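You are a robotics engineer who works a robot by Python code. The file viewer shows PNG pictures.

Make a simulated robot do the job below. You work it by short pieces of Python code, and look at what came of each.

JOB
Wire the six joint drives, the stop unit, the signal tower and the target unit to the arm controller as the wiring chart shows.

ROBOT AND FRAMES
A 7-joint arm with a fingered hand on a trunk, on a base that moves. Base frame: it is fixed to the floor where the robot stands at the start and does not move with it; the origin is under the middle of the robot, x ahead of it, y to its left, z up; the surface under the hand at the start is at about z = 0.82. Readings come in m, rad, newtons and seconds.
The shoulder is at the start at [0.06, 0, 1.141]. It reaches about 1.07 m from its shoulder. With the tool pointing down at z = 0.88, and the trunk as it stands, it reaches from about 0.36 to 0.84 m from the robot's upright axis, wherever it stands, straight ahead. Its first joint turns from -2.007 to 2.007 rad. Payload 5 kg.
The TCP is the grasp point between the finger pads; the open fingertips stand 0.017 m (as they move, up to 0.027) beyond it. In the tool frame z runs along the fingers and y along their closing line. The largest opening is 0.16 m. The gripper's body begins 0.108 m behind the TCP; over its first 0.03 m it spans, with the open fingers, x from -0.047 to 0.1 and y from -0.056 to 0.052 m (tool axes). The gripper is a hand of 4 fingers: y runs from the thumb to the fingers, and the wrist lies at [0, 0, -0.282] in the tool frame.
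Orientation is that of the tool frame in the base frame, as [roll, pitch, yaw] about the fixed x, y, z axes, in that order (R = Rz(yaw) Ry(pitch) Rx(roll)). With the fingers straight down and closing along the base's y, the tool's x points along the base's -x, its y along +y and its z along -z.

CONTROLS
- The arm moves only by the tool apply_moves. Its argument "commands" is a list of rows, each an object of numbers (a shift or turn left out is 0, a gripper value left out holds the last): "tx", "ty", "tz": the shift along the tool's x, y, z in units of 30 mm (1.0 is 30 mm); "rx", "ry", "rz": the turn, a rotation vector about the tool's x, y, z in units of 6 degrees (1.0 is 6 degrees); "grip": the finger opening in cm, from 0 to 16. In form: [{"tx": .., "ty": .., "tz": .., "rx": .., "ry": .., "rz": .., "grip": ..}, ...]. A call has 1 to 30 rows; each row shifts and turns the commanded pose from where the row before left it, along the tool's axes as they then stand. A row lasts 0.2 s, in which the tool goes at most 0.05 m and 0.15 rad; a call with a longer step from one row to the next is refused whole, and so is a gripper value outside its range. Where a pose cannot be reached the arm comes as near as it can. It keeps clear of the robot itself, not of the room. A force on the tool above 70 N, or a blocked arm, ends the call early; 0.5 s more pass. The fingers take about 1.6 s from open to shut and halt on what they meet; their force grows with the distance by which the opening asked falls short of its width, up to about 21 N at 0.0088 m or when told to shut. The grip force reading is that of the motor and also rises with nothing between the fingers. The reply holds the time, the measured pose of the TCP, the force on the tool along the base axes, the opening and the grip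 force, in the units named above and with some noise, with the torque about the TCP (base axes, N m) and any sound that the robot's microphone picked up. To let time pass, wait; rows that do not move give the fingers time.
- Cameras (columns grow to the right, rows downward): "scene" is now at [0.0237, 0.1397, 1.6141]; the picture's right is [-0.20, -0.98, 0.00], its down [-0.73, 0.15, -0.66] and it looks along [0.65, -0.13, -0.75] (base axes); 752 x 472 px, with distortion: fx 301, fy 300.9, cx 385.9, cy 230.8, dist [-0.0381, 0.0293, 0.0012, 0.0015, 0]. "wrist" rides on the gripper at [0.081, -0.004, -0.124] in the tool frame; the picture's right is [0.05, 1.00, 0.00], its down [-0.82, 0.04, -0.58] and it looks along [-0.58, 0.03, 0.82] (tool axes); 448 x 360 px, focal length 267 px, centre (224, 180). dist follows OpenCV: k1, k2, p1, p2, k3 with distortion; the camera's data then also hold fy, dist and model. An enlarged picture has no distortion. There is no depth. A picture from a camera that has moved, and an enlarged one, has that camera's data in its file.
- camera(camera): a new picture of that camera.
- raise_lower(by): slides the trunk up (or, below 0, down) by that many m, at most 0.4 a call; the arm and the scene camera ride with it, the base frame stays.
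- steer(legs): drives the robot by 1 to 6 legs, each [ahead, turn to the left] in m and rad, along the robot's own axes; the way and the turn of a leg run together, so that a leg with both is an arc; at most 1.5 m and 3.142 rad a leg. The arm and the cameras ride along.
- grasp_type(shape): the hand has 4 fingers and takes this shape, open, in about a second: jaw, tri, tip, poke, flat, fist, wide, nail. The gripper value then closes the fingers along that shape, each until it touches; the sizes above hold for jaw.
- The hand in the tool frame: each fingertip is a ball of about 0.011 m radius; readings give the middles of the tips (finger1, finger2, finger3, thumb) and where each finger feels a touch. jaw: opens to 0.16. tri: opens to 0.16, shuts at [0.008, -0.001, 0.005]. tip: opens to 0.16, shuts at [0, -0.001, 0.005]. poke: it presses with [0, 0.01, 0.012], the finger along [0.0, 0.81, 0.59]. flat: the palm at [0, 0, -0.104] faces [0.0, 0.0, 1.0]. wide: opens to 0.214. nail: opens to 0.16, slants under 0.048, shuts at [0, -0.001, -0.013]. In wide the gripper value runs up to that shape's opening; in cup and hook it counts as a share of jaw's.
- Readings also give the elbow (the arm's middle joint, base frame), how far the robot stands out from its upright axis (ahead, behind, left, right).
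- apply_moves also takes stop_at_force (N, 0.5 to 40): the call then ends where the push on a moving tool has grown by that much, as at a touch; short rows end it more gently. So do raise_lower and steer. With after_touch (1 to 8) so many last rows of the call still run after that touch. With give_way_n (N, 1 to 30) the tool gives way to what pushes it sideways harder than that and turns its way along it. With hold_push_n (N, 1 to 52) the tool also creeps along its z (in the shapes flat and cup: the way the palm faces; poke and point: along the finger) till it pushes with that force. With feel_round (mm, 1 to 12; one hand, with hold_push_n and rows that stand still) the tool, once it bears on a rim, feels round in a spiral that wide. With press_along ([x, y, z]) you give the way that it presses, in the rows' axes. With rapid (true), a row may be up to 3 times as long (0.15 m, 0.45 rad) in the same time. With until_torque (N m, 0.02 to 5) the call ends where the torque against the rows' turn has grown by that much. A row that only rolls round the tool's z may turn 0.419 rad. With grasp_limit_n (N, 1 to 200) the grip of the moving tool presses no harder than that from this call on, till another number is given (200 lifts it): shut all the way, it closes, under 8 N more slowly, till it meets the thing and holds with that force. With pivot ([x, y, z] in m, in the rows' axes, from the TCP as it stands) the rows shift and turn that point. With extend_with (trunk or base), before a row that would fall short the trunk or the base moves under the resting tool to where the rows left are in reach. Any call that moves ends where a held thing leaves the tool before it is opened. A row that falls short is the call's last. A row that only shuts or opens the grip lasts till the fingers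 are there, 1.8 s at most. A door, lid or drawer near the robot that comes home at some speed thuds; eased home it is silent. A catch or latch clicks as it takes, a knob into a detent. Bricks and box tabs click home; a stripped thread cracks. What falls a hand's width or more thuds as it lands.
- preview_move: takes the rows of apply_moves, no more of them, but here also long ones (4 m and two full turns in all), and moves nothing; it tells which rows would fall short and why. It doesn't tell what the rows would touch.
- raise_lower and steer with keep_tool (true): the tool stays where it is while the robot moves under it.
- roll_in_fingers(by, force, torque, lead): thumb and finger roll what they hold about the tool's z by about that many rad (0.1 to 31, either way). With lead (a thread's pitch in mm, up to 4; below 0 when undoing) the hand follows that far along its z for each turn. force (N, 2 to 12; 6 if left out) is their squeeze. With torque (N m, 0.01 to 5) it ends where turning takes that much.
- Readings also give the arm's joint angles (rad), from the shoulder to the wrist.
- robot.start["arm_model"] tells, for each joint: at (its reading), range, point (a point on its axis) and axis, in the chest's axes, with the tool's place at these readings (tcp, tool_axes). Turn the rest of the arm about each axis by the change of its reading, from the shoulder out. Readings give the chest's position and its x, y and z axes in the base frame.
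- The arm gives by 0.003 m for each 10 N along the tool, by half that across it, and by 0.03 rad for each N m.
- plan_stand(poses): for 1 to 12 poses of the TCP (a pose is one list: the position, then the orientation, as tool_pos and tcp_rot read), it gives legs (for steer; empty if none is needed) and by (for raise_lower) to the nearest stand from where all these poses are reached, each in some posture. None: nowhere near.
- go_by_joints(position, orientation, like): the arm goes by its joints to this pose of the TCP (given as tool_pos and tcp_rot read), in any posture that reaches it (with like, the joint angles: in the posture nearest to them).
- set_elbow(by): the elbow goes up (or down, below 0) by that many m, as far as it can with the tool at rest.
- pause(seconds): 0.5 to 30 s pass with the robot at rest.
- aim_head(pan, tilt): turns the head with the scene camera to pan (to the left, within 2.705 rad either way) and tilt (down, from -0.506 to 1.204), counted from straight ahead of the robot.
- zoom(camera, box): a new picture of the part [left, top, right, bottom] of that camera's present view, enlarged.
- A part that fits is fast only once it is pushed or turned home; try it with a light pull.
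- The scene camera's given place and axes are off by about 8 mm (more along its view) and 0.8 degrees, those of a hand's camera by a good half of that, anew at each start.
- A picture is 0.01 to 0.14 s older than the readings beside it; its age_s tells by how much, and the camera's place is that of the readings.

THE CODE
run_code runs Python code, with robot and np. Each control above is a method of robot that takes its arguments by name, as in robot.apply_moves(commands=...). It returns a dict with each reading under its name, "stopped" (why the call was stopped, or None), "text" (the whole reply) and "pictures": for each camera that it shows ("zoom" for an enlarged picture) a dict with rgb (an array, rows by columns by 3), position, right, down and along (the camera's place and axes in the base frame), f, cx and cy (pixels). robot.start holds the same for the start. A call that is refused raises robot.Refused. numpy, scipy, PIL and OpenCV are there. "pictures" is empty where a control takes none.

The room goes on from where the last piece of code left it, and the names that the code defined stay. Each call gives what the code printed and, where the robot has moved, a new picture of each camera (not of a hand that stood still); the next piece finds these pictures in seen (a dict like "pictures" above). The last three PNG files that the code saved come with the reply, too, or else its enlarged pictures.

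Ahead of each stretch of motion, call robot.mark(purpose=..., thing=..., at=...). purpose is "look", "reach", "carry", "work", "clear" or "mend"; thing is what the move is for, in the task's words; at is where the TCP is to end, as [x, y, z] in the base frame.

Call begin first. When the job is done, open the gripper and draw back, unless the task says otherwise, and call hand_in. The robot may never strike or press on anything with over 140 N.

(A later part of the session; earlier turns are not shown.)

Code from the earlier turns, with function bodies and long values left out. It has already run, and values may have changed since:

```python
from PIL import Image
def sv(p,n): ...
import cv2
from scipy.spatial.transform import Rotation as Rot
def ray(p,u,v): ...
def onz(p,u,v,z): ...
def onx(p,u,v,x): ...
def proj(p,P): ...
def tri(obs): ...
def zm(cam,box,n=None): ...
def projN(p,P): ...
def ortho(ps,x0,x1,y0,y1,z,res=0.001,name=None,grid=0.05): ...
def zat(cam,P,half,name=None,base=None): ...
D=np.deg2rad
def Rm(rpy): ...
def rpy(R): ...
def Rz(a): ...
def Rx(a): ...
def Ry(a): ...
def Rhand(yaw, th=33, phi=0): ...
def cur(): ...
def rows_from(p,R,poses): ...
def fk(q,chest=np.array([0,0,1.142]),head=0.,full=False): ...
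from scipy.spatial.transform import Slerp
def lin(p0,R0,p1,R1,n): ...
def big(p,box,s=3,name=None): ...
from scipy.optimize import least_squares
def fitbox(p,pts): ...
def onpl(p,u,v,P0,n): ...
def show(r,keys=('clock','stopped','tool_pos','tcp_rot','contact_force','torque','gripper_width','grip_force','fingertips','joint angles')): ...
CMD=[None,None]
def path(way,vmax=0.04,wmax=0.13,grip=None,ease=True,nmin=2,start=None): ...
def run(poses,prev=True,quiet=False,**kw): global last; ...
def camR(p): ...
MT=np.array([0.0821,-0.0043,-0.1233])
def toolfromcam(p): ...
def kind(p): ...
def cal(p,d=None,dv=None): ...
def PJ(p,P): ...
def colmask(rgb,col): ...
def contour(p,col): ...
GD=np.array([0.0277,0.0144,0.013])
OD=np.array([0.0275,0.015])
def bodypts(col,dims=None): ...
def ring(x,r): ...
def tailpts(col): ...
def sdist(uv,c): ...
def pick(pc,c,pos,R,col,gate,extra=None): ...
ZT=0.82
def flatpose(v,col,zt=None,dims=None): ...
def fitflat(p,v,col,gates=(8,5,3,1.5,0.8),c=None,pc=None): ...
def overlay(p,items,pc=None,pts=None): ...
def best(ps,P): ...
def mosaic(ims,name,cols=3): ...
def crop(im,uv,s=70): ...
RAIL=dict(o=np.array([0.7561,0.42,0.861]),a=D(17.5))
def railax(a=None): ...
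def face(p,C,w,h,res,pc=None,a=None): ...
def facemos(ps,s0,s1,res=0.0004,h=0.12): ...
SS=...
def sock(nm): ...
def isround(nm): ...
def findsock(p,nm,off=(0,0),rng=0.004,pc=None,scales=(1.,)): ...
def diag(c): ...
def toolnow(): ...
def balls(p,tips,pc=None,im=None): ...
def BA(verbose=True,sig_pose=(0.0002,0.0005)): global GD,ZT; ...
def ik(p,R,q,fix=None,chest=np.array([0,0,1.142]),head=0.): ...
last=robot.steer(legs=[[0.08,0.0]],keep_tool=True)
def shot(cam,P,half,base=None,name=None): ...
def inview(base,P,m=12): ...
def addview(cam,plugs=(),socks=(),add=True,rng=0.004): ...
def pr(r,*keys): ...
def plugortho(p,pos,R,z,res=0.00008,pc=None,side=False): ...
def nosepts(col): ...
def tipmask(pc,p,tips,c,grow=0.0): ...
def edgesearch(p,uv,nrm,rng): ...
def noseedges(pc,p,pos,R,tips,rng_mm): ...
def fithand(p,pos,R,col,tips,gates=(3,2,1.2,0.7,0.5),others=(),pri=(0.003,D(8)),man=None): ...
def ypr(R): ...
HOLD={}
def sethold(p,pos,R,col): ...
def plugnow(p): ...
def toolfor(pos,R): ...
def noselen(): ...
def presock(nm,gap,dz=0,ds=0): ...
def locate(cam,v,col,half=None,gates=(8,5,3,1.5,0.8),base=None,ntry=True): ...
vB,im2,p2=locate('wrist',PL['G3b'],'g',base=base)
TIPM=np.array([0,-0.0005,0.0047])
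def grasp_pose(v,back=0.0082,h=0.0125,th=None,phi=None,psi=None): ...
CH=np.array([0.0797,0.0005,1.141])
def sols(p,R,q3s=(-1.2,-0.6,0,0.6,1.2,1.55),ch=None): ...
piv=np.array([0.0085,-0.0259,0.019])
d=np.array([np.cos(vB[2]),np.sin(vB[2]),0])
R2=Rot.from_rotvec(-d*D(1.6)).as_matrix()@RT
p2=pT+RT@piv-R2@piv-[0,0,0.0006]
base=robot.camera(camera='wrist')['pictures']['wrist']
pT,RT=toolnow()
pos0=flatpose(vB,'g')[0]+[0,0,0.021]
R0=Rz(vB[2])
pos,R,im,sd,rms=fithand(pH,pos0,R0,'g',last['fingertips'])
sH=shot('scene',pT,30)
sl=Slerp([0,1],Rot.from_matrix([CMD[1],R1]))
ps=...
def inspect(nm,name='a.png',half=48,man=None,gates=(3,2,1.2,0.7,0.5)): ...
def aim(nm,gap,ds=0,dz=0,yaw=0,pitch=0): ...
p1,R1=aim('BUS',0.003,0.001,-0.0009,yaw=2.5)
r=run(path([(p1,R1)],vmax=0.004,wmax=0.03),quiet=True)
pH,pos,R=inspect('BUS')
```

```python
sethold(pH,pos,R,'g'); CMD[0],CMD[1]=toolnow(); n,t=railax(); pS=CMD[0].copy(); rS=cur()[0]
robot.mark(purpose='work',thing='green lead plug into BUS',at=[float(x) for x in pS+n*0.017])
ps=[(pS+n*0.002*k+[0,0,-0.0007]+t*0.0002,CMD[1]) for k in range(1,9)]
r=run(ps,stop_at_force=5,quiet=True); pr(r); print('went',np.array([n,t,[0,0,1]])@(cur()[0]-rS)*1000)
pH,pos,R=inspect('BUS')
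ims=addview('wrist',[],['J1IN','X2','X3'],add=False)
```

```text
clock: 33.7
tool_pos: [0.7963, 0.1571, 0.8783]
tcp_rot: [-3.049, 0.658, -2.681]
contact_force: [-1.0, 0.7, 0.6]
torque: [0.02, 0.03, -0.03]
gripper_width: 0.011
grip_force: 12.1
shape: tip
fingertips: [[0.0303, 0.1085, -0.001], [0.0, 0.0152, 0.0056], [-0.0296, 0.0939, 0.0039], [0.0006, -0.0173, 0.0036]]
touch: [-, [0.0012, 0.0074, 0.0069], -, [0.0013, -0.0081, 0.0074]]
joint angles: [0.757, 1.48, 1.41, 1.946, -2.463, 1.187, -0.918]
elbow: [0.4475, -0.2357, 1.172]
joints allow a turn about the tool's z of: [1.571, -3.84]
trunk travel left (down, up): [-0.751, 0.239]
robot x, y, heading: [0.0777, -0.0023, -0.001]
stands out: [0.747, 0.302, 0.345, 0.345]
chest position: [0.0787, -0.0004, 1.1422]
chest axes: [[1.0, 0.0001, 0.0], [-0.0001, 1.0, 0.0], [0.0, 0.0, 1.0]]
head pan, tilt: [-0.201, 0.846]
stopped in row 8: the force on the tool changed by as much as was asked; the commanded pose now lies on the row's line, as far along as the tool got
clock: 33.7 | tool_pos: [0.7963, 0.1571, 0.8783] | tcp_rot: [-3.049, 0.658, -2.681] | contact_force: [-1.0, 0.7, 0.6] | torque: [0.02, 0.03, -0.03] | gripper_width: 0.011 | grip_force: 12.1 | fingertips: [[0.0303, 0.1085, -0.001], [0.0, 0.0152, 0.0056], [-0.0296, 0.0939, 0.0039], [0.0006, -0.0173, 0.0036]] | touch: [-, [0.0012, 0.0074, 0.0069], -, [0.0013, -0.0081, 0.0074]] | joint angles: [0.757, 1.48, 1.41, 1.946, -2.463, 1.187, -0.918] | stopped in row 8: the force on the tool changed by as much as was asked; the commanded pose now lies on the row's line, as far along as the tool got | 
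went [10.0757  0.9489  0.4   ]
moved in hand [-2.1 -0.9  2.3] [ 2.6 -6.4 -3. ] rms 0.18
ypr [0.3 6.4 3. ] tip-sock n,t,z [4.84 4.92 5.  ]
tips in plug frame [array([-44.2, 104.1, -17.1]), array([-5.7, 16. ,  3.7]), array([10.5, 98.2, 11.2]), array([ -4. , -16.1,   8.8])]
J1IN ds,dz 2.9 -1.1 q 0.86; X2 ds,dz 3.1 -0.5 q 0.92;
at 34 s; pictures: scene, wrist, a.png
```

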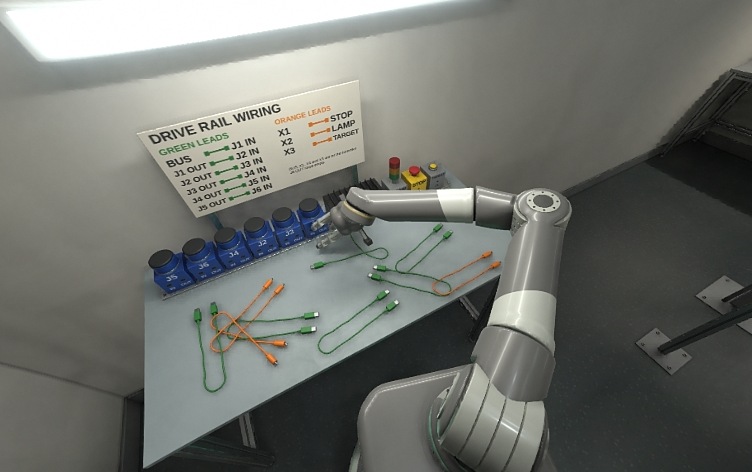

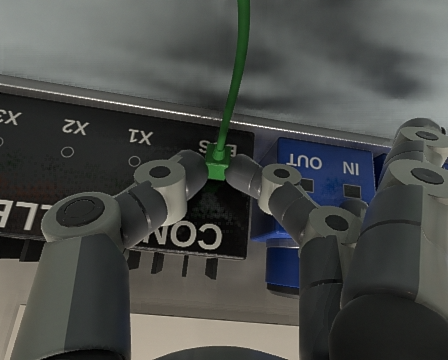

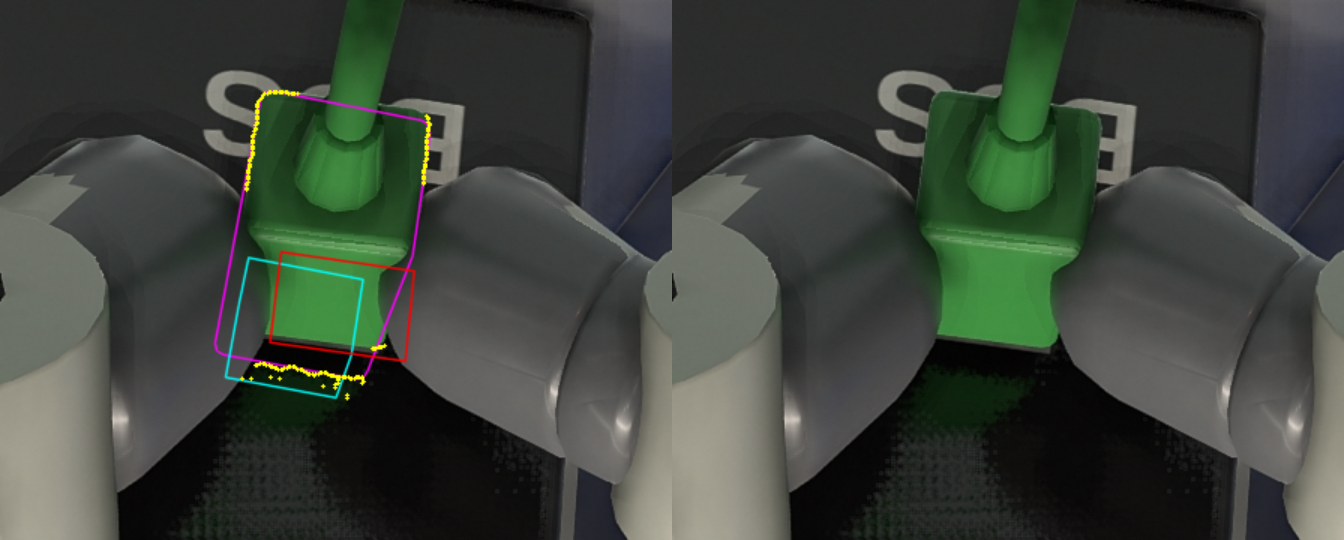

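```python
def colmask(rgb,col):
    f=cv2.GaussianBlur(rgb.astype('f4'),(0,0),0.7); r,g,b=f[...,0],f[...,1],f[...,2]
    if col=='g': return np.minimum((g-np.maximum(r,b))/(g+12)-0.17,(g-np.maximum(r,b)-GMIN[0])/60)
    return np.minimum((r-b)/(r+12)-0.40,(r-g)/(r+12)-0.15)
GMIN=[16]
NTZ=lambda v:(np.array([railax()[0],railax()[1],[0,0,1]])@v*1000).round(2)
pT,RT=toolnow(); print('cam-reading ntz',NTZ(pT-cur()[0]),np.degrees(Rot.from_matrix(RT@cur()[1].T).as_rotvec()))
print('prev view',NTZ(pS-rS))
pH,pos,R=inspect('BUS',gates=(1.5,1.0,0.7,0.5))
for tp in last['fingertips']: print(NTZ(pT+RT@np.array(tp)-sock('BUS')))
shot('scene',pT+RT@np.array(last['fingertips'][2]),30,name='b.png')
zm('wrist',[300,150,410,240],'c.png');
```

```text
cam-reading ntz [-0.6  -0.29  1.  ] [-0.035  -0.1254 -0.1094]
prev view [-2.24 -0.36  2.37]
moved in hand [-1.5  0.3  0.5] [0.3 1.3 1.8] rms 0.15
ypr [ 5.3 -1.2  0.4] tip-sock n,t,z [ 5.42  1.37 -0.43]
tips in plug frame [array([-33.7, 106.9, -16.3]), array([-5.5, 15.2,  5.4]), array([15.9, 95.4, 18.8]), array([ -7.1, -17.1,   9.2])]
[-65.46 -99.54 -14.56]
[-28.55 -10.71   5.77]
[-14.25 -92.46  19.38]
[-27.05  21.62   9.4 ]
at 34 s; pictures: a.png, b.png, c.png
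```

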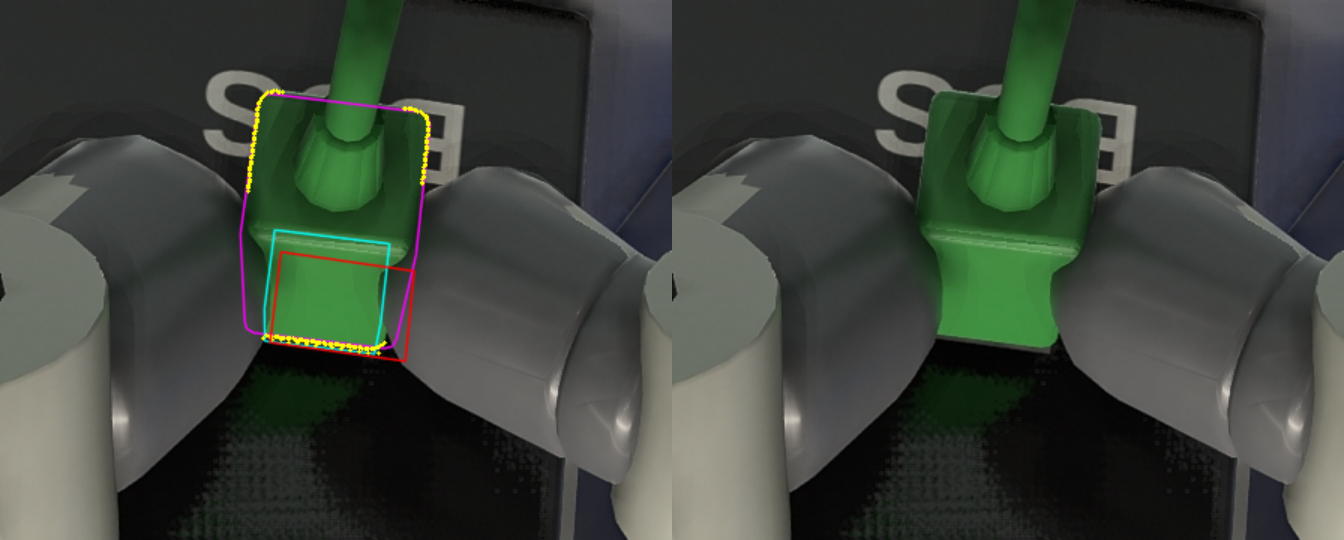

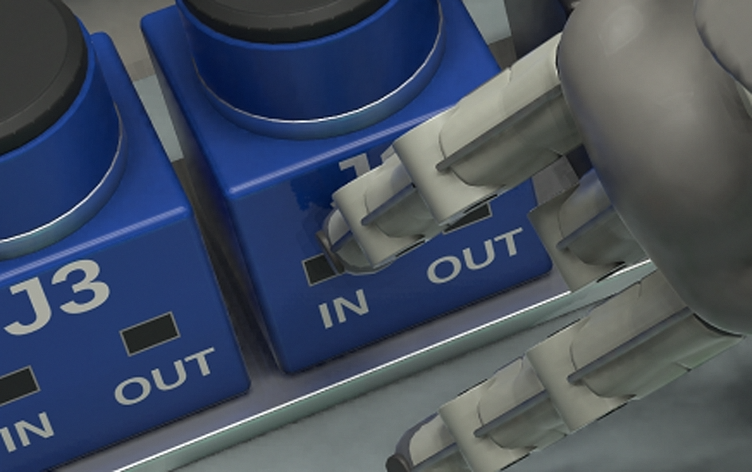

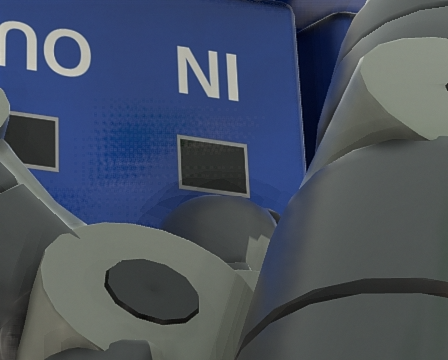

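```python
def touches(r):
    l=[x for x in r['text'].split('\n') if x.startswith('touch')]
    return eval(l[0][6:].replace('-,','None,').replace('-]','None]')) if l else [None]*4
def pivot_path(piv,axis,ang,shift,nrows,start=None):
    p0,R0=start or CMD; c=p0+R0@piv; out=[]
    w=np.ones(nrows); 
    if nrows>=4: w[0]=w[-1]=0.6
    for s in np.cumsum(w)/w.sum():
        R=Rot.from_rotvec(axis*ang*s).as_matrix()@R0; out.append((c+shift*s-R@piv,R))
    return out
CMD[0],CMD[1]=toolnow(); rS=cur()[0]
tc=touches(last); piv=(np.array(tc[1])+np.array(tc[3]))/2; ax=-CMD[1][:,1]
ps=pivot_path(piv,ax,D(19),n*0.003-t*0.002,7)
for tp in last['fingertips']: print(NTZ(ps[-1][0]+ps[-1][1]@np.array(tp)-sock('BUS')))
print('cam',NTZ(ps[-1][0]+ps[-1][1]@MT-sock('BUS')))
r=run(ps,stop_at_force=7,quiet=True); pr(r)
pH,pos,R=inspect('BUS',gates=(1.5,1.0,0.7,0.5))
pT,RT=toolnow()
for tp in last['fingertips']: print(NTZ(pT+RT@np.array(tp)-sock('BUS')))
ims=addview('wrist',[],['J1IN','J1OUT','X1','X2','X3'],add=False)
shot('scene',sock('BUS'),40,name='b.png');
```

```text
[ -57.18 -101.43  -23.01]
[-26.19 -12.64   5.67]
[-19.47 -94.1   25.46]
[-24.99  19.77   8.69]
cam [-176.36   21.69    8.68]
clock: 35.6 | tool_pos: [0.7963, 0.1583, 0.8767] | tcp_rot: [-3.015, 0.913, -2.645] | contact_force: [-2.0, -1.2, 0.2] | torque: [-0.04, 0.03, -0.01] | gripper_width: 0.0106 | grip_force: 6.9 | fingertips: [[0.0299, 0.0953, 0.0047], [0.0, 0.0152, 0.0056], [-0.0297, 0.0941, 0.0043], [0.0006, -0.0173, 0.0036]] | touch: [-, [0.0002, 0.0075, 0.0059], -, [0.002, -0.0081, 0.007]] | joint angles: [0.803, 1.401, 1.232, 2.082, -2.866, 0.97, -0.424] | 
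moved in hand [-1.7  0.2 -0.5] [ 9.2 -2.9  4.3] rms 0.14
ypr [ 8.4 17.9  8.5] tip-sock n,t,z [ 6.6  -1.21  8.66]
tips in plug frame [array([-27.2,  91. , -30.5]), array([-4.2, 16.3,  4.3]), array([21.7, 96.5,  3.2]), array([ -6.7, -14.9,  13.2])]
[-53.36 -87.84 -24.04]
[-27.34 -11.86   5.3 ]
[-17.84 -93.64  23.49]
[-26.3   20.53   8.55]
J1IN ds,dz 3.7 -1.3 q 0.87; J1OUT ds,dz 3.7 -1.2 q 0.51; X1 ds,dz 3.5 -0.7 q 0.88; X2 ds,dz 3.5 -0.5 q 0.9;
at 36 s; pictures: scene, wrist, a.png, b.png
```

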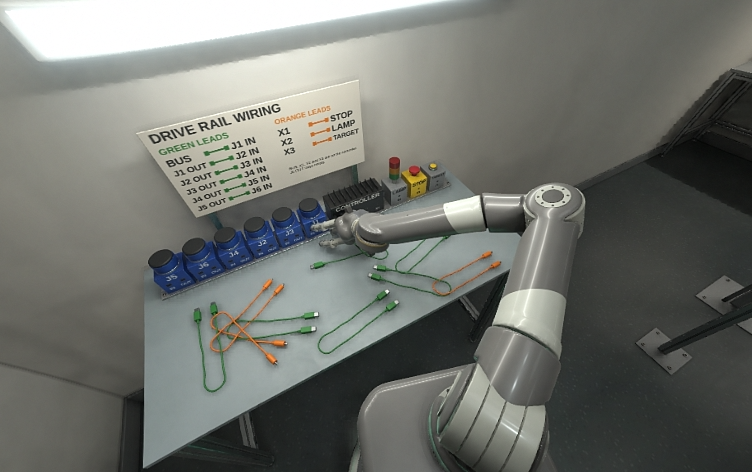

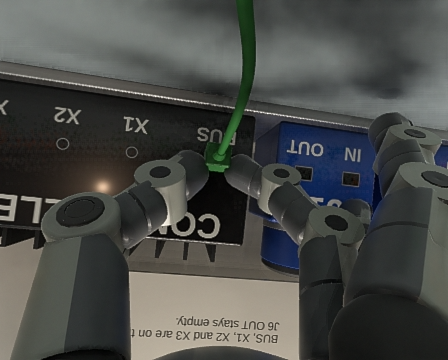

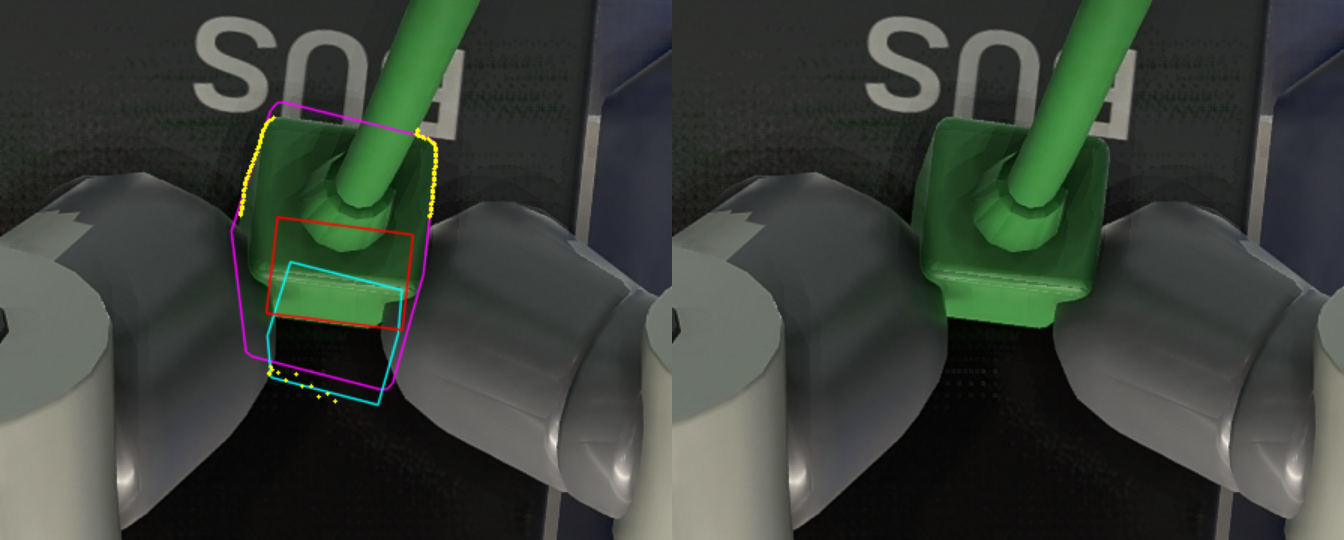

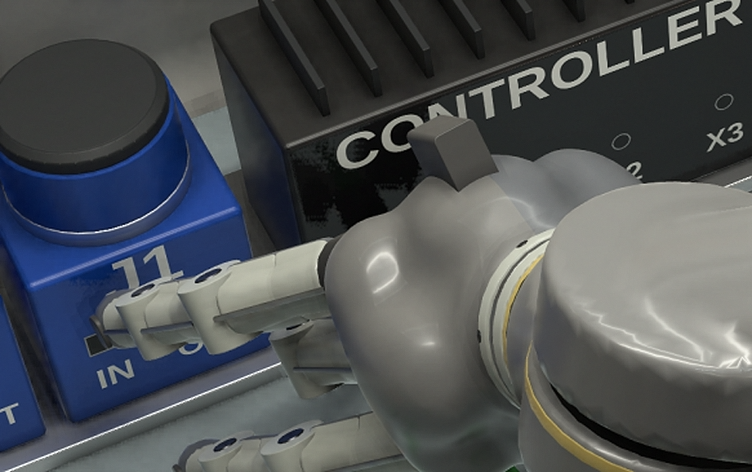

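```python
USED=set()
def fixview(base=None,verbose=True,rng=0.005):
    """correction of the wrist view by the visible sockets; returns function that corrects a picture"""
    base=base or robot.camera(camera='wrist')['pictures']['wrist']; obs=[]
    for nm in SS:
        if nm in USED or not inview(base,sock(nm),14): continue
        p=shot('wrist',sock(nm),45,base); uv,P,mx,im=findsock(p,nm,rng=rng,scales=(.98,1,1.02))
        if mx>0.72: obs.append((nm,p,uv,mx))
    c0=np.array(base['position'])
    def app(p,x):
        q=dict(p); Rr=Rot.from_rotvec(x[3:]).as_matrix(); q['position']=np.array(p['position'])+x[:3]
        for k in('right','down','along'): q[k]=Rr@np.array(p[k])
        return q
    def f(x):
        r=[x/np.r_[[0.002]*3,[0.003]*3]]
        for nm,p,uv,mx in obs:
            pc=cal(app(p,x)); mm=pc['f']/((sock(nm)-pc['position'])@pc['along'])/1000; r.append((proj(pc,sock(nm))-uv)/mm/0.15)
        return np.concatenate(r)
    s=least_squares(f,np.zeros(6),x_scale=0.001,loss='soft_l1',f_scale=2)
    if verbose: print('fix',[(o[0],round(o[3],2)) for o in obs],'ntz',NTZ(s.x[:3]),'deg',np.degrees(s.x[3:]).round(2),'res',(s.fun[6:]*0.15).round(2))
    return (lambda p:app(p,s.x)),base,len(obs)
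def inspect(nm,name='a.png',half=48,man=None,gates=(2,1.2,0.7,0.5),init=None,pri=(0.002,D(6))):
    fx,base,k=fixview(); b2=fx(base); pT,RT=toolfromcam(b2); pos0,R0=plugnow(b2); col=HOLD['col']
    if init is not None:
        c=pT+RT@PIV(); l=R0.T@(pos0-c); R0=init; pos0=c+R0@l
    pH=fx(shot('wrist',(pos0+sock(nm))/2,half,base))
    pos,R,im,sd,rms=fithand(pH,pos0,R0,col,last['fingertips'],man=man,gates=gates,pri=pri)
    n,t=railax(); tip=pos+R[:,0]*noselen()
    print('moved in hand',(R0.T@(pos-pos0)*1000).round(1),np.degrees(Rot.from_matrix(R0.T@R).as_rotvec()).round(1),'rms',round(rms,2))
    print('ypr',(ypr(R)-[np.degrees(RAIL['a']),0,0]).round(1),'tip-sock n,t,z',NTZ(tip-sock(nm)),'centre',NTZ(pos-sock(nm)))
    print('tips in plug frame',[(R.T@(pT+RT@np.array(t)-pos)*1000).round(1) for t in last['fingertips']])
    print('tips to socket',[NTZ(pT+RT@np.array(t)-sock(nm)).round(1) for t in last['fingertips']])
    pc=cal(pH); C=sock(nm); a=np.linspace(0,2*np.pi,25)
    fr=[C+t*0.0038*np.cos(x)+[0,0,0.0038*np.sin(x)] for x in a] if isround(nm) else [C+t*sx*0.0069+[0,0,sz*0.00485] for sx,sz in((1,1),(1,-1),(-1,-1),(-1,1))]
    cv2.polylines(im,[((PJ(pc,np.array(fr))-0.5)*16).astype('i4')],True,(255,0,0),1,cv2.LINE_AA,4)
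    mosaic([cv2.resize(im,None,fx=1.5,fy=1.5),cv2.resize(pH['rgb'],None,fx=1.5,fy=1.5)],name,2)
    return pH,pos,R
def PIV():
    tc=touches(last)
    return (np.array(tc[1])+np.array(tc[3]))/2 if tc[1] and tc[3] else np.array([0.001,0,0.0065])
pH,pos,R=inspect('BUS',init=Rz(RAIL['a']+D(4))@Ry(-D(4)))
ims=addview('scene',[],['J5IN','J4IN','J3OUT','X3','LAMP','STOP','TARGET'],add=False)
pT,RT=toolnow(); print('cam-reading ntz',NTZ(pT-cur()[0]))
```

```text
fix [('J1IN', 0.91), ('X1', 0.8), ('X2', 0.83)] ntz [-0.15 -3.25  0.77] deg [0.21 0.04 0.06] res [ 0.    0.04  0.    0.01  0.01 -0.04]
moved in hand [-7.   0.4 -0.1] [2.  2.7 4.8] rms 0.07
ypr [8.8 1.3 1.8] tip-sock n,t,z [ 1.4  -4.75  0.63] centre [-25.57  -0.57  -0.01]
tips in plug frame [array([-14.3,  93.3, -25.4]), array([ 0.5, 15.1,  5.8]), array([22.7, 94.9, 21.2]), array([ -3.3, -17. ,  10. ])]
tips to socket [array([-53.6, -91.4, -22.8]), array([-27.5, -15.3,   6.2]), array([-18.1, -97. ,  24.7]), array([-26.4,  17.1,   9.4])]
J5IN ds,dz 0.7 0.4 q 0.92; J4IN ds,dz 0.6 0.1 q 0.93; J3OUT ds,dz 0.4 0.3 q 0.92; X3 ds,dz 0.5 0.4 q 0.93; LAMP ds,dz 0.5 0.3 q 0.95; STOP ds,dz 0.4 0.6 q 0.97; TARGET ds,dz 0.2 0.6 q 0.95; 
cam-reading ntz [-0.85 -0.16  1.16]
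at 36 s; pictures: a.png
```

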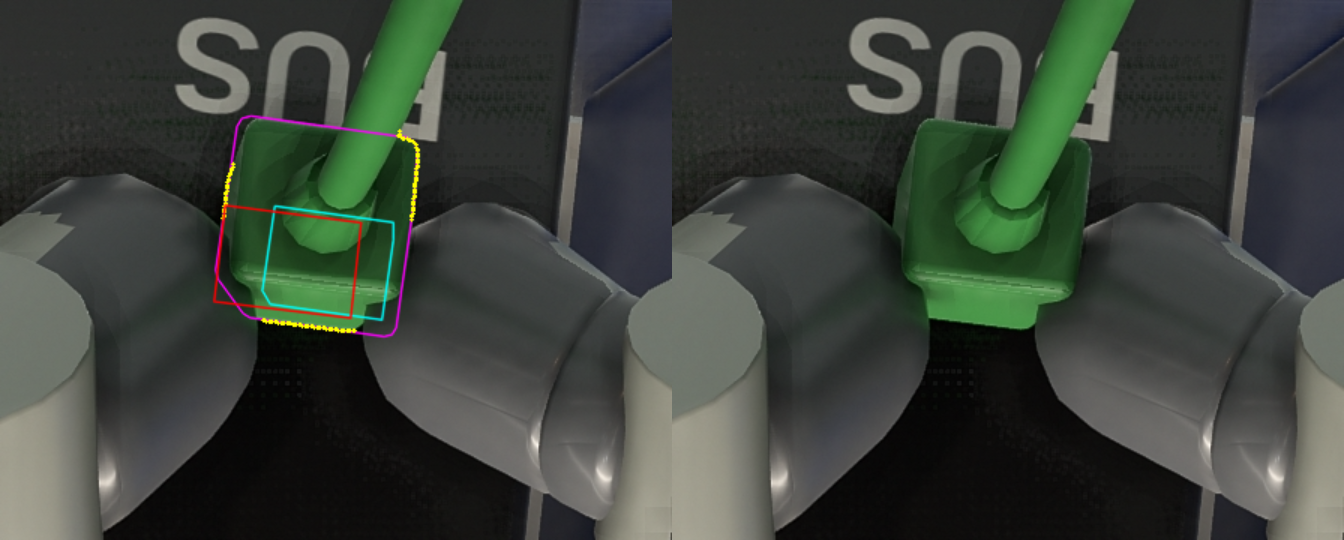

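```python
print(last['text'])
print(np.degrees(Rot.from_matrix(cur()[1]@CMD[1].T).as_rotvec()),NTZ(cur()[0]-CMD[0]))
print(robot.preview_move(commands=[dict(tx=0)])['text'])
pc_,Rc_=cur(); print([ (pc_+Rc_@np.array(x)).round(3) for x in last['fingertips']]); print([ (CMD[0]+CMD[1]@np.array(x)).round(3) for x in last['fingertips']])
qn=np.array(last['joint angles'])
for th in (38,52,58):
    R_=Rhand(26,th,-3)
    print(th,[(q3,ik(pc_,R_,qn,(2,q3),CH)[0][[4,5,6]].round(2).tolist()) for q3 in (0.6,0.9,1.2,1.5)])
```

```text
clock: 35.6
tool_pos: [0.7963, 0.1583, 0.8767]
tcp_rot: [-3.015, 0.913, -2.645]
contact_force: [-2.0, -1.2, 0.2]
torque: [-0.04, 0.03, -0.01]
gripper_width: 0.0106
grip_force: 6.9
shape: tip
fingertips: [[0.0299, 0.0953, 0.0047], [0.0, 0.0152, 0.0056], [-0.0297, 0.0941, 0.0043], [0.0006, -0.0173, 0.0036]]
touch: [-, [0.0002, 0.0075, 0.0059], -, [0.002, -0.0081, 0.007]]
joint angles: [0.803, 1.401, 1.232, 2.082, -2.866, 0.97, -0.424]
elbow: [0.4327, -0.254, 1.1949]
joints allow a turn about the tool's z of: [3.665, -2.618]
trunk travel left (down, up): [-0.751, 0.239]
robot x, y, heading: [0.0776, -0.0023, -0.001]
stands out: [0.747, 0.302, 0.345, 0.345]
chest position: [0.0807, 0.0001, 1.1406]
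chest axes: [[1.0, 0.0001, 0.0001], [-0.0001, 1.0, 0.0001], [-0.0001, -0.0001, 1.0]]
head pan, tilt: [-0.201, 0.846]
[-1.8385  3.9734 -0.6544] [-0.16  0.85 -1.15]
every row is in reach
fingertips at the last pose, as now bent (base frame): [[0.747, 0.239, 0.843], [0.795, 0.174, 0.872], [0.78, 0.256, 0.891], [0.806, 0.144, 0.876]]
[array([0.747, 0.238, 0.843]), array([0.795, 0.174, 0.872]), array([0.779, 0.255, 0.89 ]), array([0.805, 0.143, 0.875])]
[array([0.748, 0.24 , 0.843]), array([0.795, 0.175, 0.874]), array([0.777, 0.255, 0.893]), array([0.805, 0.144, 0.877])]
38 [(0.6, [-2.28, 0.28, 0.09]), (0.9, [-2.15, 0.5, -0.32]), (1.2, [-2.25, 0.83, -0.66]), (1.5, [-2.51, 1.27, -1.06])]
52 [(0.6, [-3.23, 0.6, 0.79]), (0.9, [-2.98, 0.66, 0.27]), (1.2, [-2.81, 0.86, -0.34]), (1.5, [-2.88, 1.2, -0.99])]
58 [(0.6, [-3.41, 0.78, 0.82]), (0.9, [-3.22, 0.79, 0.36]), (1.2, [-3.04, 0.9, -0.28]), (1.5, [-3.02, 1.16, -1.02])]
at 36 s; pictures: scene, wrist
```

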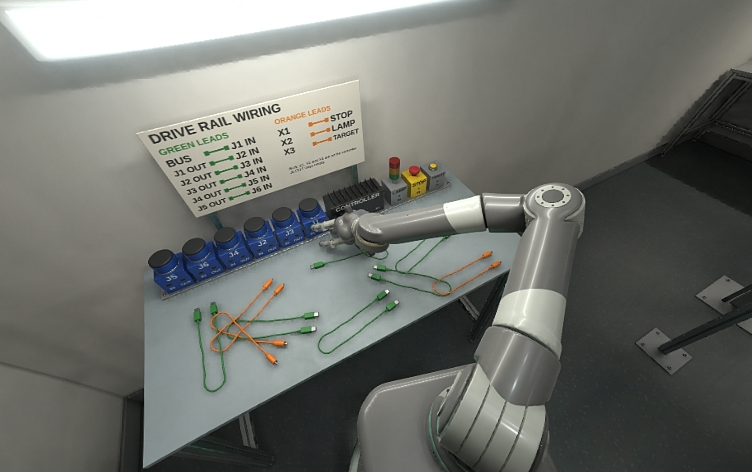

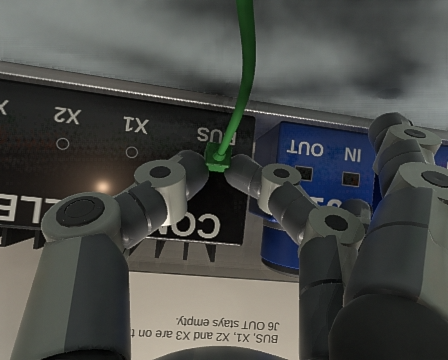

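```python
CMD[0],CMD[1]=toolnow(); rS=cur()[0]; pS=CMD[0].copy()
ps=[(pS+n*0.0015*k,CMD[1]) for k in range(1,9)]+[(pS+n*0.012,CMD[1])]*2
r=run(ps,stop_at_force=11,quiet=True); 
if not r['stopped']: pr(r)
print('went',NTZ(cur()[0]-rS))
fx,base,k=fixview(); pT,RT=toolfromcam(fx(base))
print('tips to socket',[NTZ(pT+RT@np.array(t)-sock('BUS')).round(1) for t in last['fingertips']])
shot('wrist',sock('BUS')-n*0.01,45,name='a.png');shot('scene',sock('BUS'),40,name='b.png');
```

```text
clock: 38.1 | tool_pos: [0.806, 0.1631, 0.8821] | tcp_rot: [-3.016, 0.916, -2.64] | contact_force: [-5.5, 0.5, 10.3] | mean force: [-5.97, -0.21, 9.78] | torque: [0.05, 0.04, -0.01] | gripper_width: 0.0076 | grip_force: 10.0 | fingertips: [[0.0295, 0.0996, 0.0024], [-0.0004, 0.0094, 0.0046], [-0.0301, 0.1007, 0.0022], [-0.0001, -0.0121, 0.0023]] | touch: [-, [0.0062, 0.0057, 0.0087], -, [0.0059, -0.0075, 0.0078]] | joint angles: [0.784, 1.398, 1.237, 2.051, -2.838, 0.953, -0.433] | 
went [10.69 -1.69  5.4 ]
fix [('J1IN', 0.89), ('J1OUT', 0.9), ('X1', 0.84), ('X2', 0.86)] ntz [ 0.95 -2.2  -0.23] deg [0.18 0.05 0.04] res [-0.01  0.01  0.01  0.03 -0.02  0.01  0.03 -0.05]
tips to socket [array([-45.5, -97.3, -16.6]), array([-17.2, -11.4,  12.5]), array([ -10.3, -105.4,   30.9]), array([-17.1,  10.1,  15.2])]
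at 38 s; pictures: scene, wrist, a.png, b.png
```

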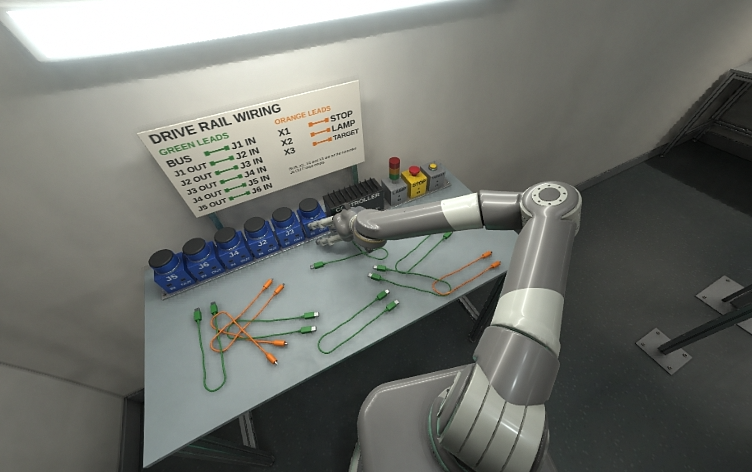

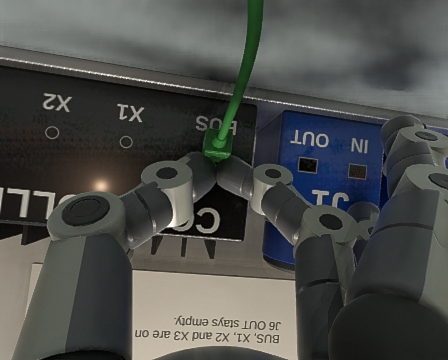

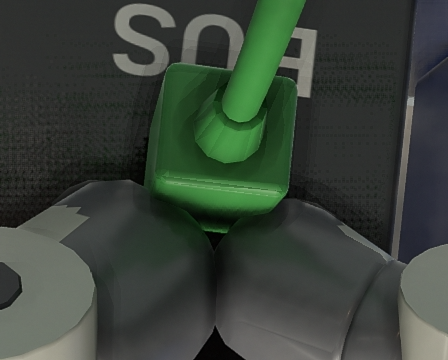

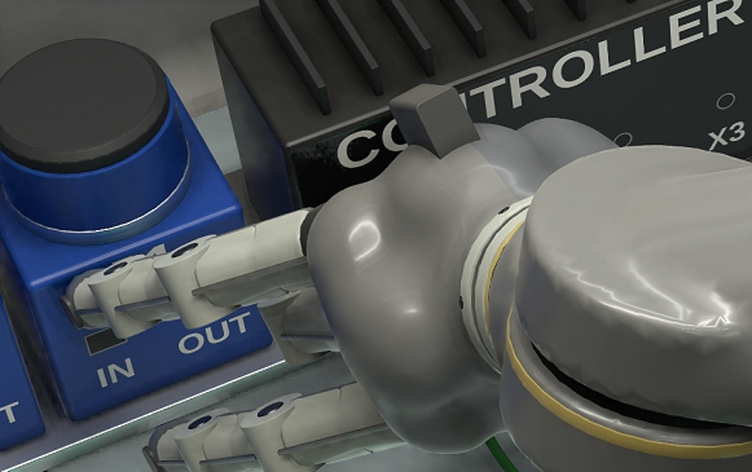

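```python
def rebase(fx=None,base=None):
    """CMD := present tool pose (corrected by the sockets if fx)"""
    base=base or robot.camera(camera='wrist')['pictures']['wrist']
    CMD[0],CMD[1]=toolfromcam(fx(base) if fx else base)
def tips_at(nm,back,dz=0.001,ds=0,th=38,phi=2,psi=2):
    n,t=railax(); R=Rhand(np.degrees(RAIL['a'])+psi,th,phi)
    return sock(nm)-n*back+t*ds+[0,0,dz]-R@TIPM,R
rebase(fx,base)
p2,R2=tips_at('BUS',0.047,dz=0.002)
robot.mark(purpose='mend',thing='green lead plug in BUS',at=[float(x) for x in p2])
ps=[(CMD[0]+[0,0,0.001],CMD[1],2.1)]*2
mid=(CMD[0]-n*0.014+[0,0,-0.002],Slerp([0,1],Rot.from_matrix([CMD[1],R2]))(0.4).as_matrix())
ps+=path([mid,(p2,R2)],vmax=0.008,wmax=0.06,start=ps[-1][:2])
r=run(ps,quiet=True); pr(r)
fx,base,k=fixview(); pT,RT=toolfromcam(fx(base))
print('tips to socket',[NTZ(pT+RT@np.array(t)-sock('BUS')).round(1) for t in last['fingertips']])
pH=fx(shot('wrist',sock('BUS')-n*0.02,45,name='a.png'));shot('scene',sock('BUS'),40,name='b.png');
```

```text
clock: 40.3 | tool_pos: [0.7801, 0.1516, 0.8669] | tcp_rot: [3.112, 0.652, -2.8] | contact_force: [-1.2, -0.3, 0.6] | torque: [-0.01, -0.02, -0.05] | gripper_width: 0.0211 | grip_force: 0.1 | fingertips: [[0.0296, 0.1241, -0.0138], [-0.0005, 0.0215, 0.007], [-0.0295, 0.1249, -0.015], [0.0001, -0.0239, 0.0035]] | joint angles: [0.757, 1.283, 1.25, 1.988, -2.304, 0.902, -0.627] | 
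fix [('J3OUT', 0.91), ('J1IN', 0.93)] ntz [-0.12 -1.67  0.8 ] deg [ 0.06 -0.    0.02] res [-0.02  0.03  0.02 -0.03]
tips to socket [array([ -86.5, -120.2,   -3. ]), array([-43.9, -19.9,  -3.6]), array([ -40.4, -122.8,   34. ]), array([-43.9,  25.6,  -2.3])]
at 40 s; pictures: scene, wrist, a.png, b.png
```

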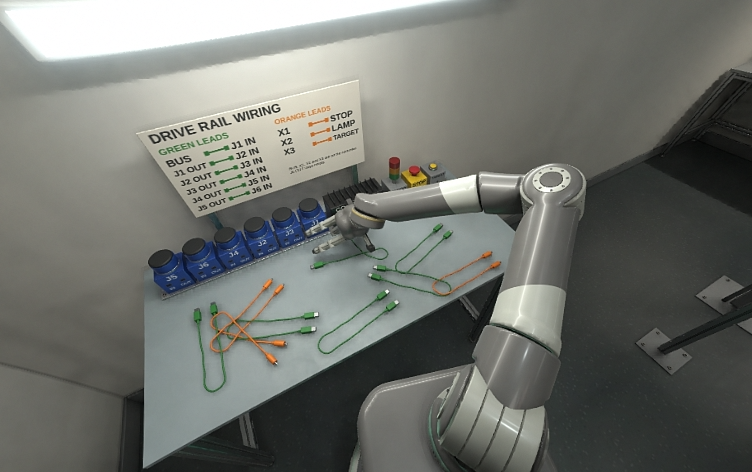

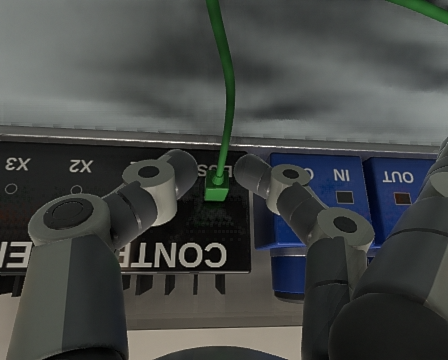

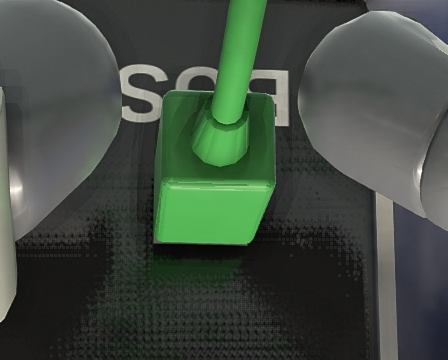

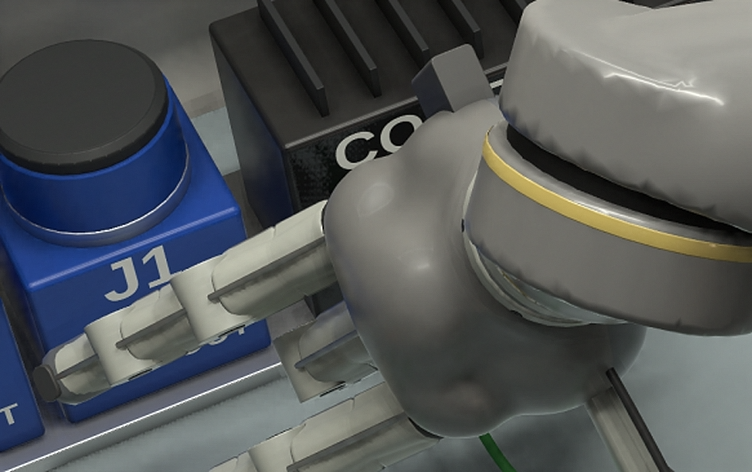

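```python
def silpts(pc,pos,R,col,step=5):
    B=bodypts(col); uv=PJ(pc,B@R.T+pos); h=cv2.convexHull(uv.astype('f4'),returnPoints=False)[:,0]
    H=uv[h]; cen=H.mean(0); o=[];nn=[]; acc=0
    for a,b in zip(H,np.roll(H,-1,0)):
        L=np.linalg.norm(b-a)
        if L<1e-6: continue
        e=(b-a)/L; nr=np.array([e[1],-e[0]]); nr*=np.sign(nr@(a-cen))
        while acc<L: o.append(a+e*acc); nn.append(nr); acc+=step
        acc-=L
    return np.array(o),np.array(nn)
def chroma(rgb,col):
    f=cv2.GaussianBlur(rgb.astype('f4'),(0,0),0.8); r,g,b=f[...,0],f[...,1],f[...,2]
    return (g-(r+b)/2) if col=='g' else (r-b)*0.5
def siledges(p,pc,pos,R,col,tips,rng_mm):
    mm=pc['f']/((pos-pc['position'])@pc['along'])/1000; uv,nn=silpts(pc,pos,R,col,max(2,0.5*mm))
    k=sdist(PJ(pc,tailpts(col)@R.T+pos),uv)>0.6*mm
    if (pc['position']-pos)@R[:,0]>0.012: k&=sdist(PJ(pc,nosepts(col)@R.T+pos),uv)>0.5*mm
    if tips is not None: k&=tipmask(pc,p,tips,uv,0.0007)
    h,w=p['rgb'].shape[:2]; k&=(uv[:,0]>4)&(uv[:,0]<w-4)&(uv[:,1]>4)&(uv[:,1]<h-4)
    uv,nn=uv[k],nn[k]; C=chroma(p['rgb'],col); F=cv2.GaussianBlur(p['rgb'].astype('f4'),(0,0),0.8)
    rng=rng_mm*mm; s=np.arange(-rng-1,rng+1.01,0.25); out=[]
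    for a,n_ in zip(uv,nn):
        t_=np.array([-n_[1],n_[0]]); Q=(a-0.5+s[:,None,None]*n_+np.arange(-1,2)[None,:,None]*t_).astype('f4')
        c=cv2.remap(C,Q[...,0],Q[...,1],cv2.INTER_LINEAR).mean(1); L=cv2.remap(F,Q[...,0],Q[...,1],cv2.INTER_LINEAR).mean(1)
        dc=-np.gradient(c)*4; dl=np.linalg.norm(np.gradient(L,axis=0),axis=1)*4
        outside=np.interp(s+max(2.5,0.35*mm),s,c,right=c[-1]); inside=np.interp(s-max(2.5,0.35*mm),s,c,left=c[0])
        sc=(np.maximum(dc,0)+0.25*dl)*(inside-outside>3)*np.exp(-np.maximum(outside-9,0)/10)*np.exp(-0.3*(s/rng)**2)
        i=int(np.argmax(sc))
        if sc[i]>1.2: out.append(a+s[i]*n_)
    return np.array(out).reshape(-1,2),mm
def fitgen(p,posef,x0,sig,col,tips=None,gates=(3,2,1.2,0.7,0.5),nose=True,man=None):
    pc=cal(p); B=bodypts(col); x=np.array(x0,float); x0=x.copy(); sig=np.array(sig,float)
    for g in gates:
        pos,R=posef(x); cc,mm=siledges(p,pc,pos,R,col,tips,g)
        E=noseedges(pc,p,pos,R,tips,max(g,0.7)) if (nose and col=='g' and g<1.5) else []
        def f(x):
            pos,R=posef(x); r=[sdist(PJ(pc,B@R.T+pos),cc)/mm/0.15*np.sqrt(25/max(len(cc),25))] if len(cc) else []
            if E: r.append(((PJ(pc,np.array([e[0] for e in E])@R.T+pos)-np.array([e[1] for e in E]))*np.array([e[2] for e in E])).sum(1)/mm/0.15*0.6)
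            if man: r.append(np.concatenate([(PJ(pc,R@np.array(l)+pos)-uv)/mm/0.1 for l,uv in man]))
            r.append((x-x0)/sig); return np.concatenate(r)
        s=least_squares(f,x,loss='soft_l1',f_scale=0.7 if g<1.5 else 2,x_scale=sig); x=s.x
    pos,R=posef(x); sd=np.sqrt(np.diag(np.linalg.inv(s.jac.T@s.jac+1e-9*np.eye(len(x)))))
    im=overlay(p,[(pos,R,col)],pts=np.vstack([cc]+[e[1] for e in E]))
    return x,pos,R,im,sd,float(np.sqrt(np.mean((sdist(PJ(pc,B@R.T+pos),cc)/mm)**2))) if len(cc) else 9
def bodyhalf(col): return GD[0]/2 if col=='g' else OD[0]/2
def seated(nm,p,col,tips=None,gap0=0.005,gates=(3,2,1.2,0.7,0.5)):
    n,t=railax()
    def posef(x):
        R=Rz(RAIL['a']+x[1])@Ry(-x[2])@Rx(x[3]); return sock(nm)+t*x[4]+[0,0,x[5]]-R[:,0]*(x[0]+bodyhalf(col)),R
    x,pos,R,im,sd,rms=fitgen(p,posef,[gap0,0,0,0,0,0],[0.008,D(5),D(5),D(4),0.0004,0.0003],col,tips,gates,nose=False)
    print(nm,'gap mm %.1f (sd %.1f)'%(x[0]*1000,sd[0]*1000),'yaw,pitch,roll',np.degrees(x[1:4]).round(1),'ds,dz',(x[4:]*1000).round(1),'rms %.2f'%rms)
    return x,pos,R,im
x,pos,R,im=seated('BUS',pH,'g',last['fingertips']); Image.fromarray(cv2.resize(im,None,fx=2,fy=2)).save('a.png')
```

```text
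BUS gap mm 5.0 (sd 1.0) yaw,pitch,roll [-0.3  2.4 -0.4] ds,dz [-0.  0.] rms 0.06
at 40 s; pictures: a.png
```

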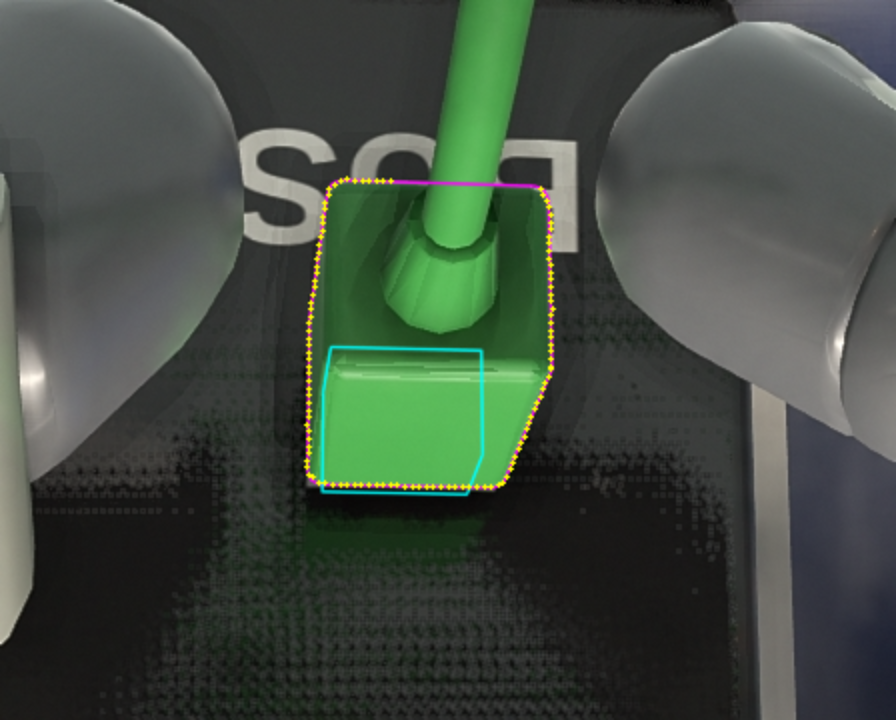

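```python
rebase(fx,base); rS=cur()[0]
p2,R2=tips_at('BUS',0.0445,dz=0.0)
robot.mark(purpose='work',thing='green lead plug into BUS',at=[float(x) for x in p2+n*0.008])
ps=[(p2,R2,0.6),(p2,R2,0.6),(p2,R2,0.6)]+[(p2+n*0.002*k,R2) for k in range(1,9)]+[(p2+n*0.016,R2)]*2
r=run(ps,stop_at_force=24,quiet=True); 
if not r['stopped']: pr(r)
print('went',NTZ(cur()[0]-rS))
fx,base,k=fixview(); pT,RT=toolfromcam(fx(base))
print('tips to socket',[NTZ(pT+RT@np.array(t)-sock('BUS')).round(1) for t in last['fingertips']])
pH=fx(shot('wrist',sock('BUS')-n*0.02,45))
x,pos,R,im=seated('BUS',pH,'g',last['fingertips'],gap0=0.002); mosaic([cv2.resize(im,None,fx=1.5,fy=1.5),cv2.resize(pH['rgb'],None,fx=1.5,fy=1.5)],'a.png')
```

```text
clock: 43.4 | tool_pos: [0.7933, 0.1588, 0.8695] | tcp_rot: [3.106, 0.662, -2.811] | contact_force: [-3.3, -1.7, -1.7] | mean force: [-3.53, -0.79, -0.33] | torque: [0.01, 0.02, -0.02] | gripper_width: 0.0074 | grip_force: 0.0 | fingertips: [[0.0303, 0.1242, -0.0145], [-0.0002, 0.0166, 0.0065], [-0.0295, 0.1249, -0.015], [-0.0007, -0.0171, 0.0048]] | touch: [-, [0.0003, 0.0087, 0.0067], -, [-0.0009, -0.0073, 0.0049]] | joint angles: [0.73, 1.286, 1.248, 1.948, -2.293, 0.897, -0.627] | 
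went [14.75 -2.93  2.6 ]
fix [('J3OUT', 0.9), ('J1IN', 0.93), ('X2', 0.84)] ntz [ 0.   -1.71  0.03] deg [0.09 0.03 0.05] res [ 0.02  0.02 -0.02 -0.01  0.01 -0.01]
tips to socket [array([ -72. , -122.9,    0.7]), array([-29.8, -17.2,  -0.3]), array([ -25.3, -124.8,   38. ]), array([-28.8,  16.5,   0.4])]
BUS gap mm 4.2 (sd 1.0) yaw,pitch,roll [-2.7  1.5 -0.3] ds,dz [-0.1 -0.1] rms 0.05
at 43 s; pictures: scene, wrist, a.png
```

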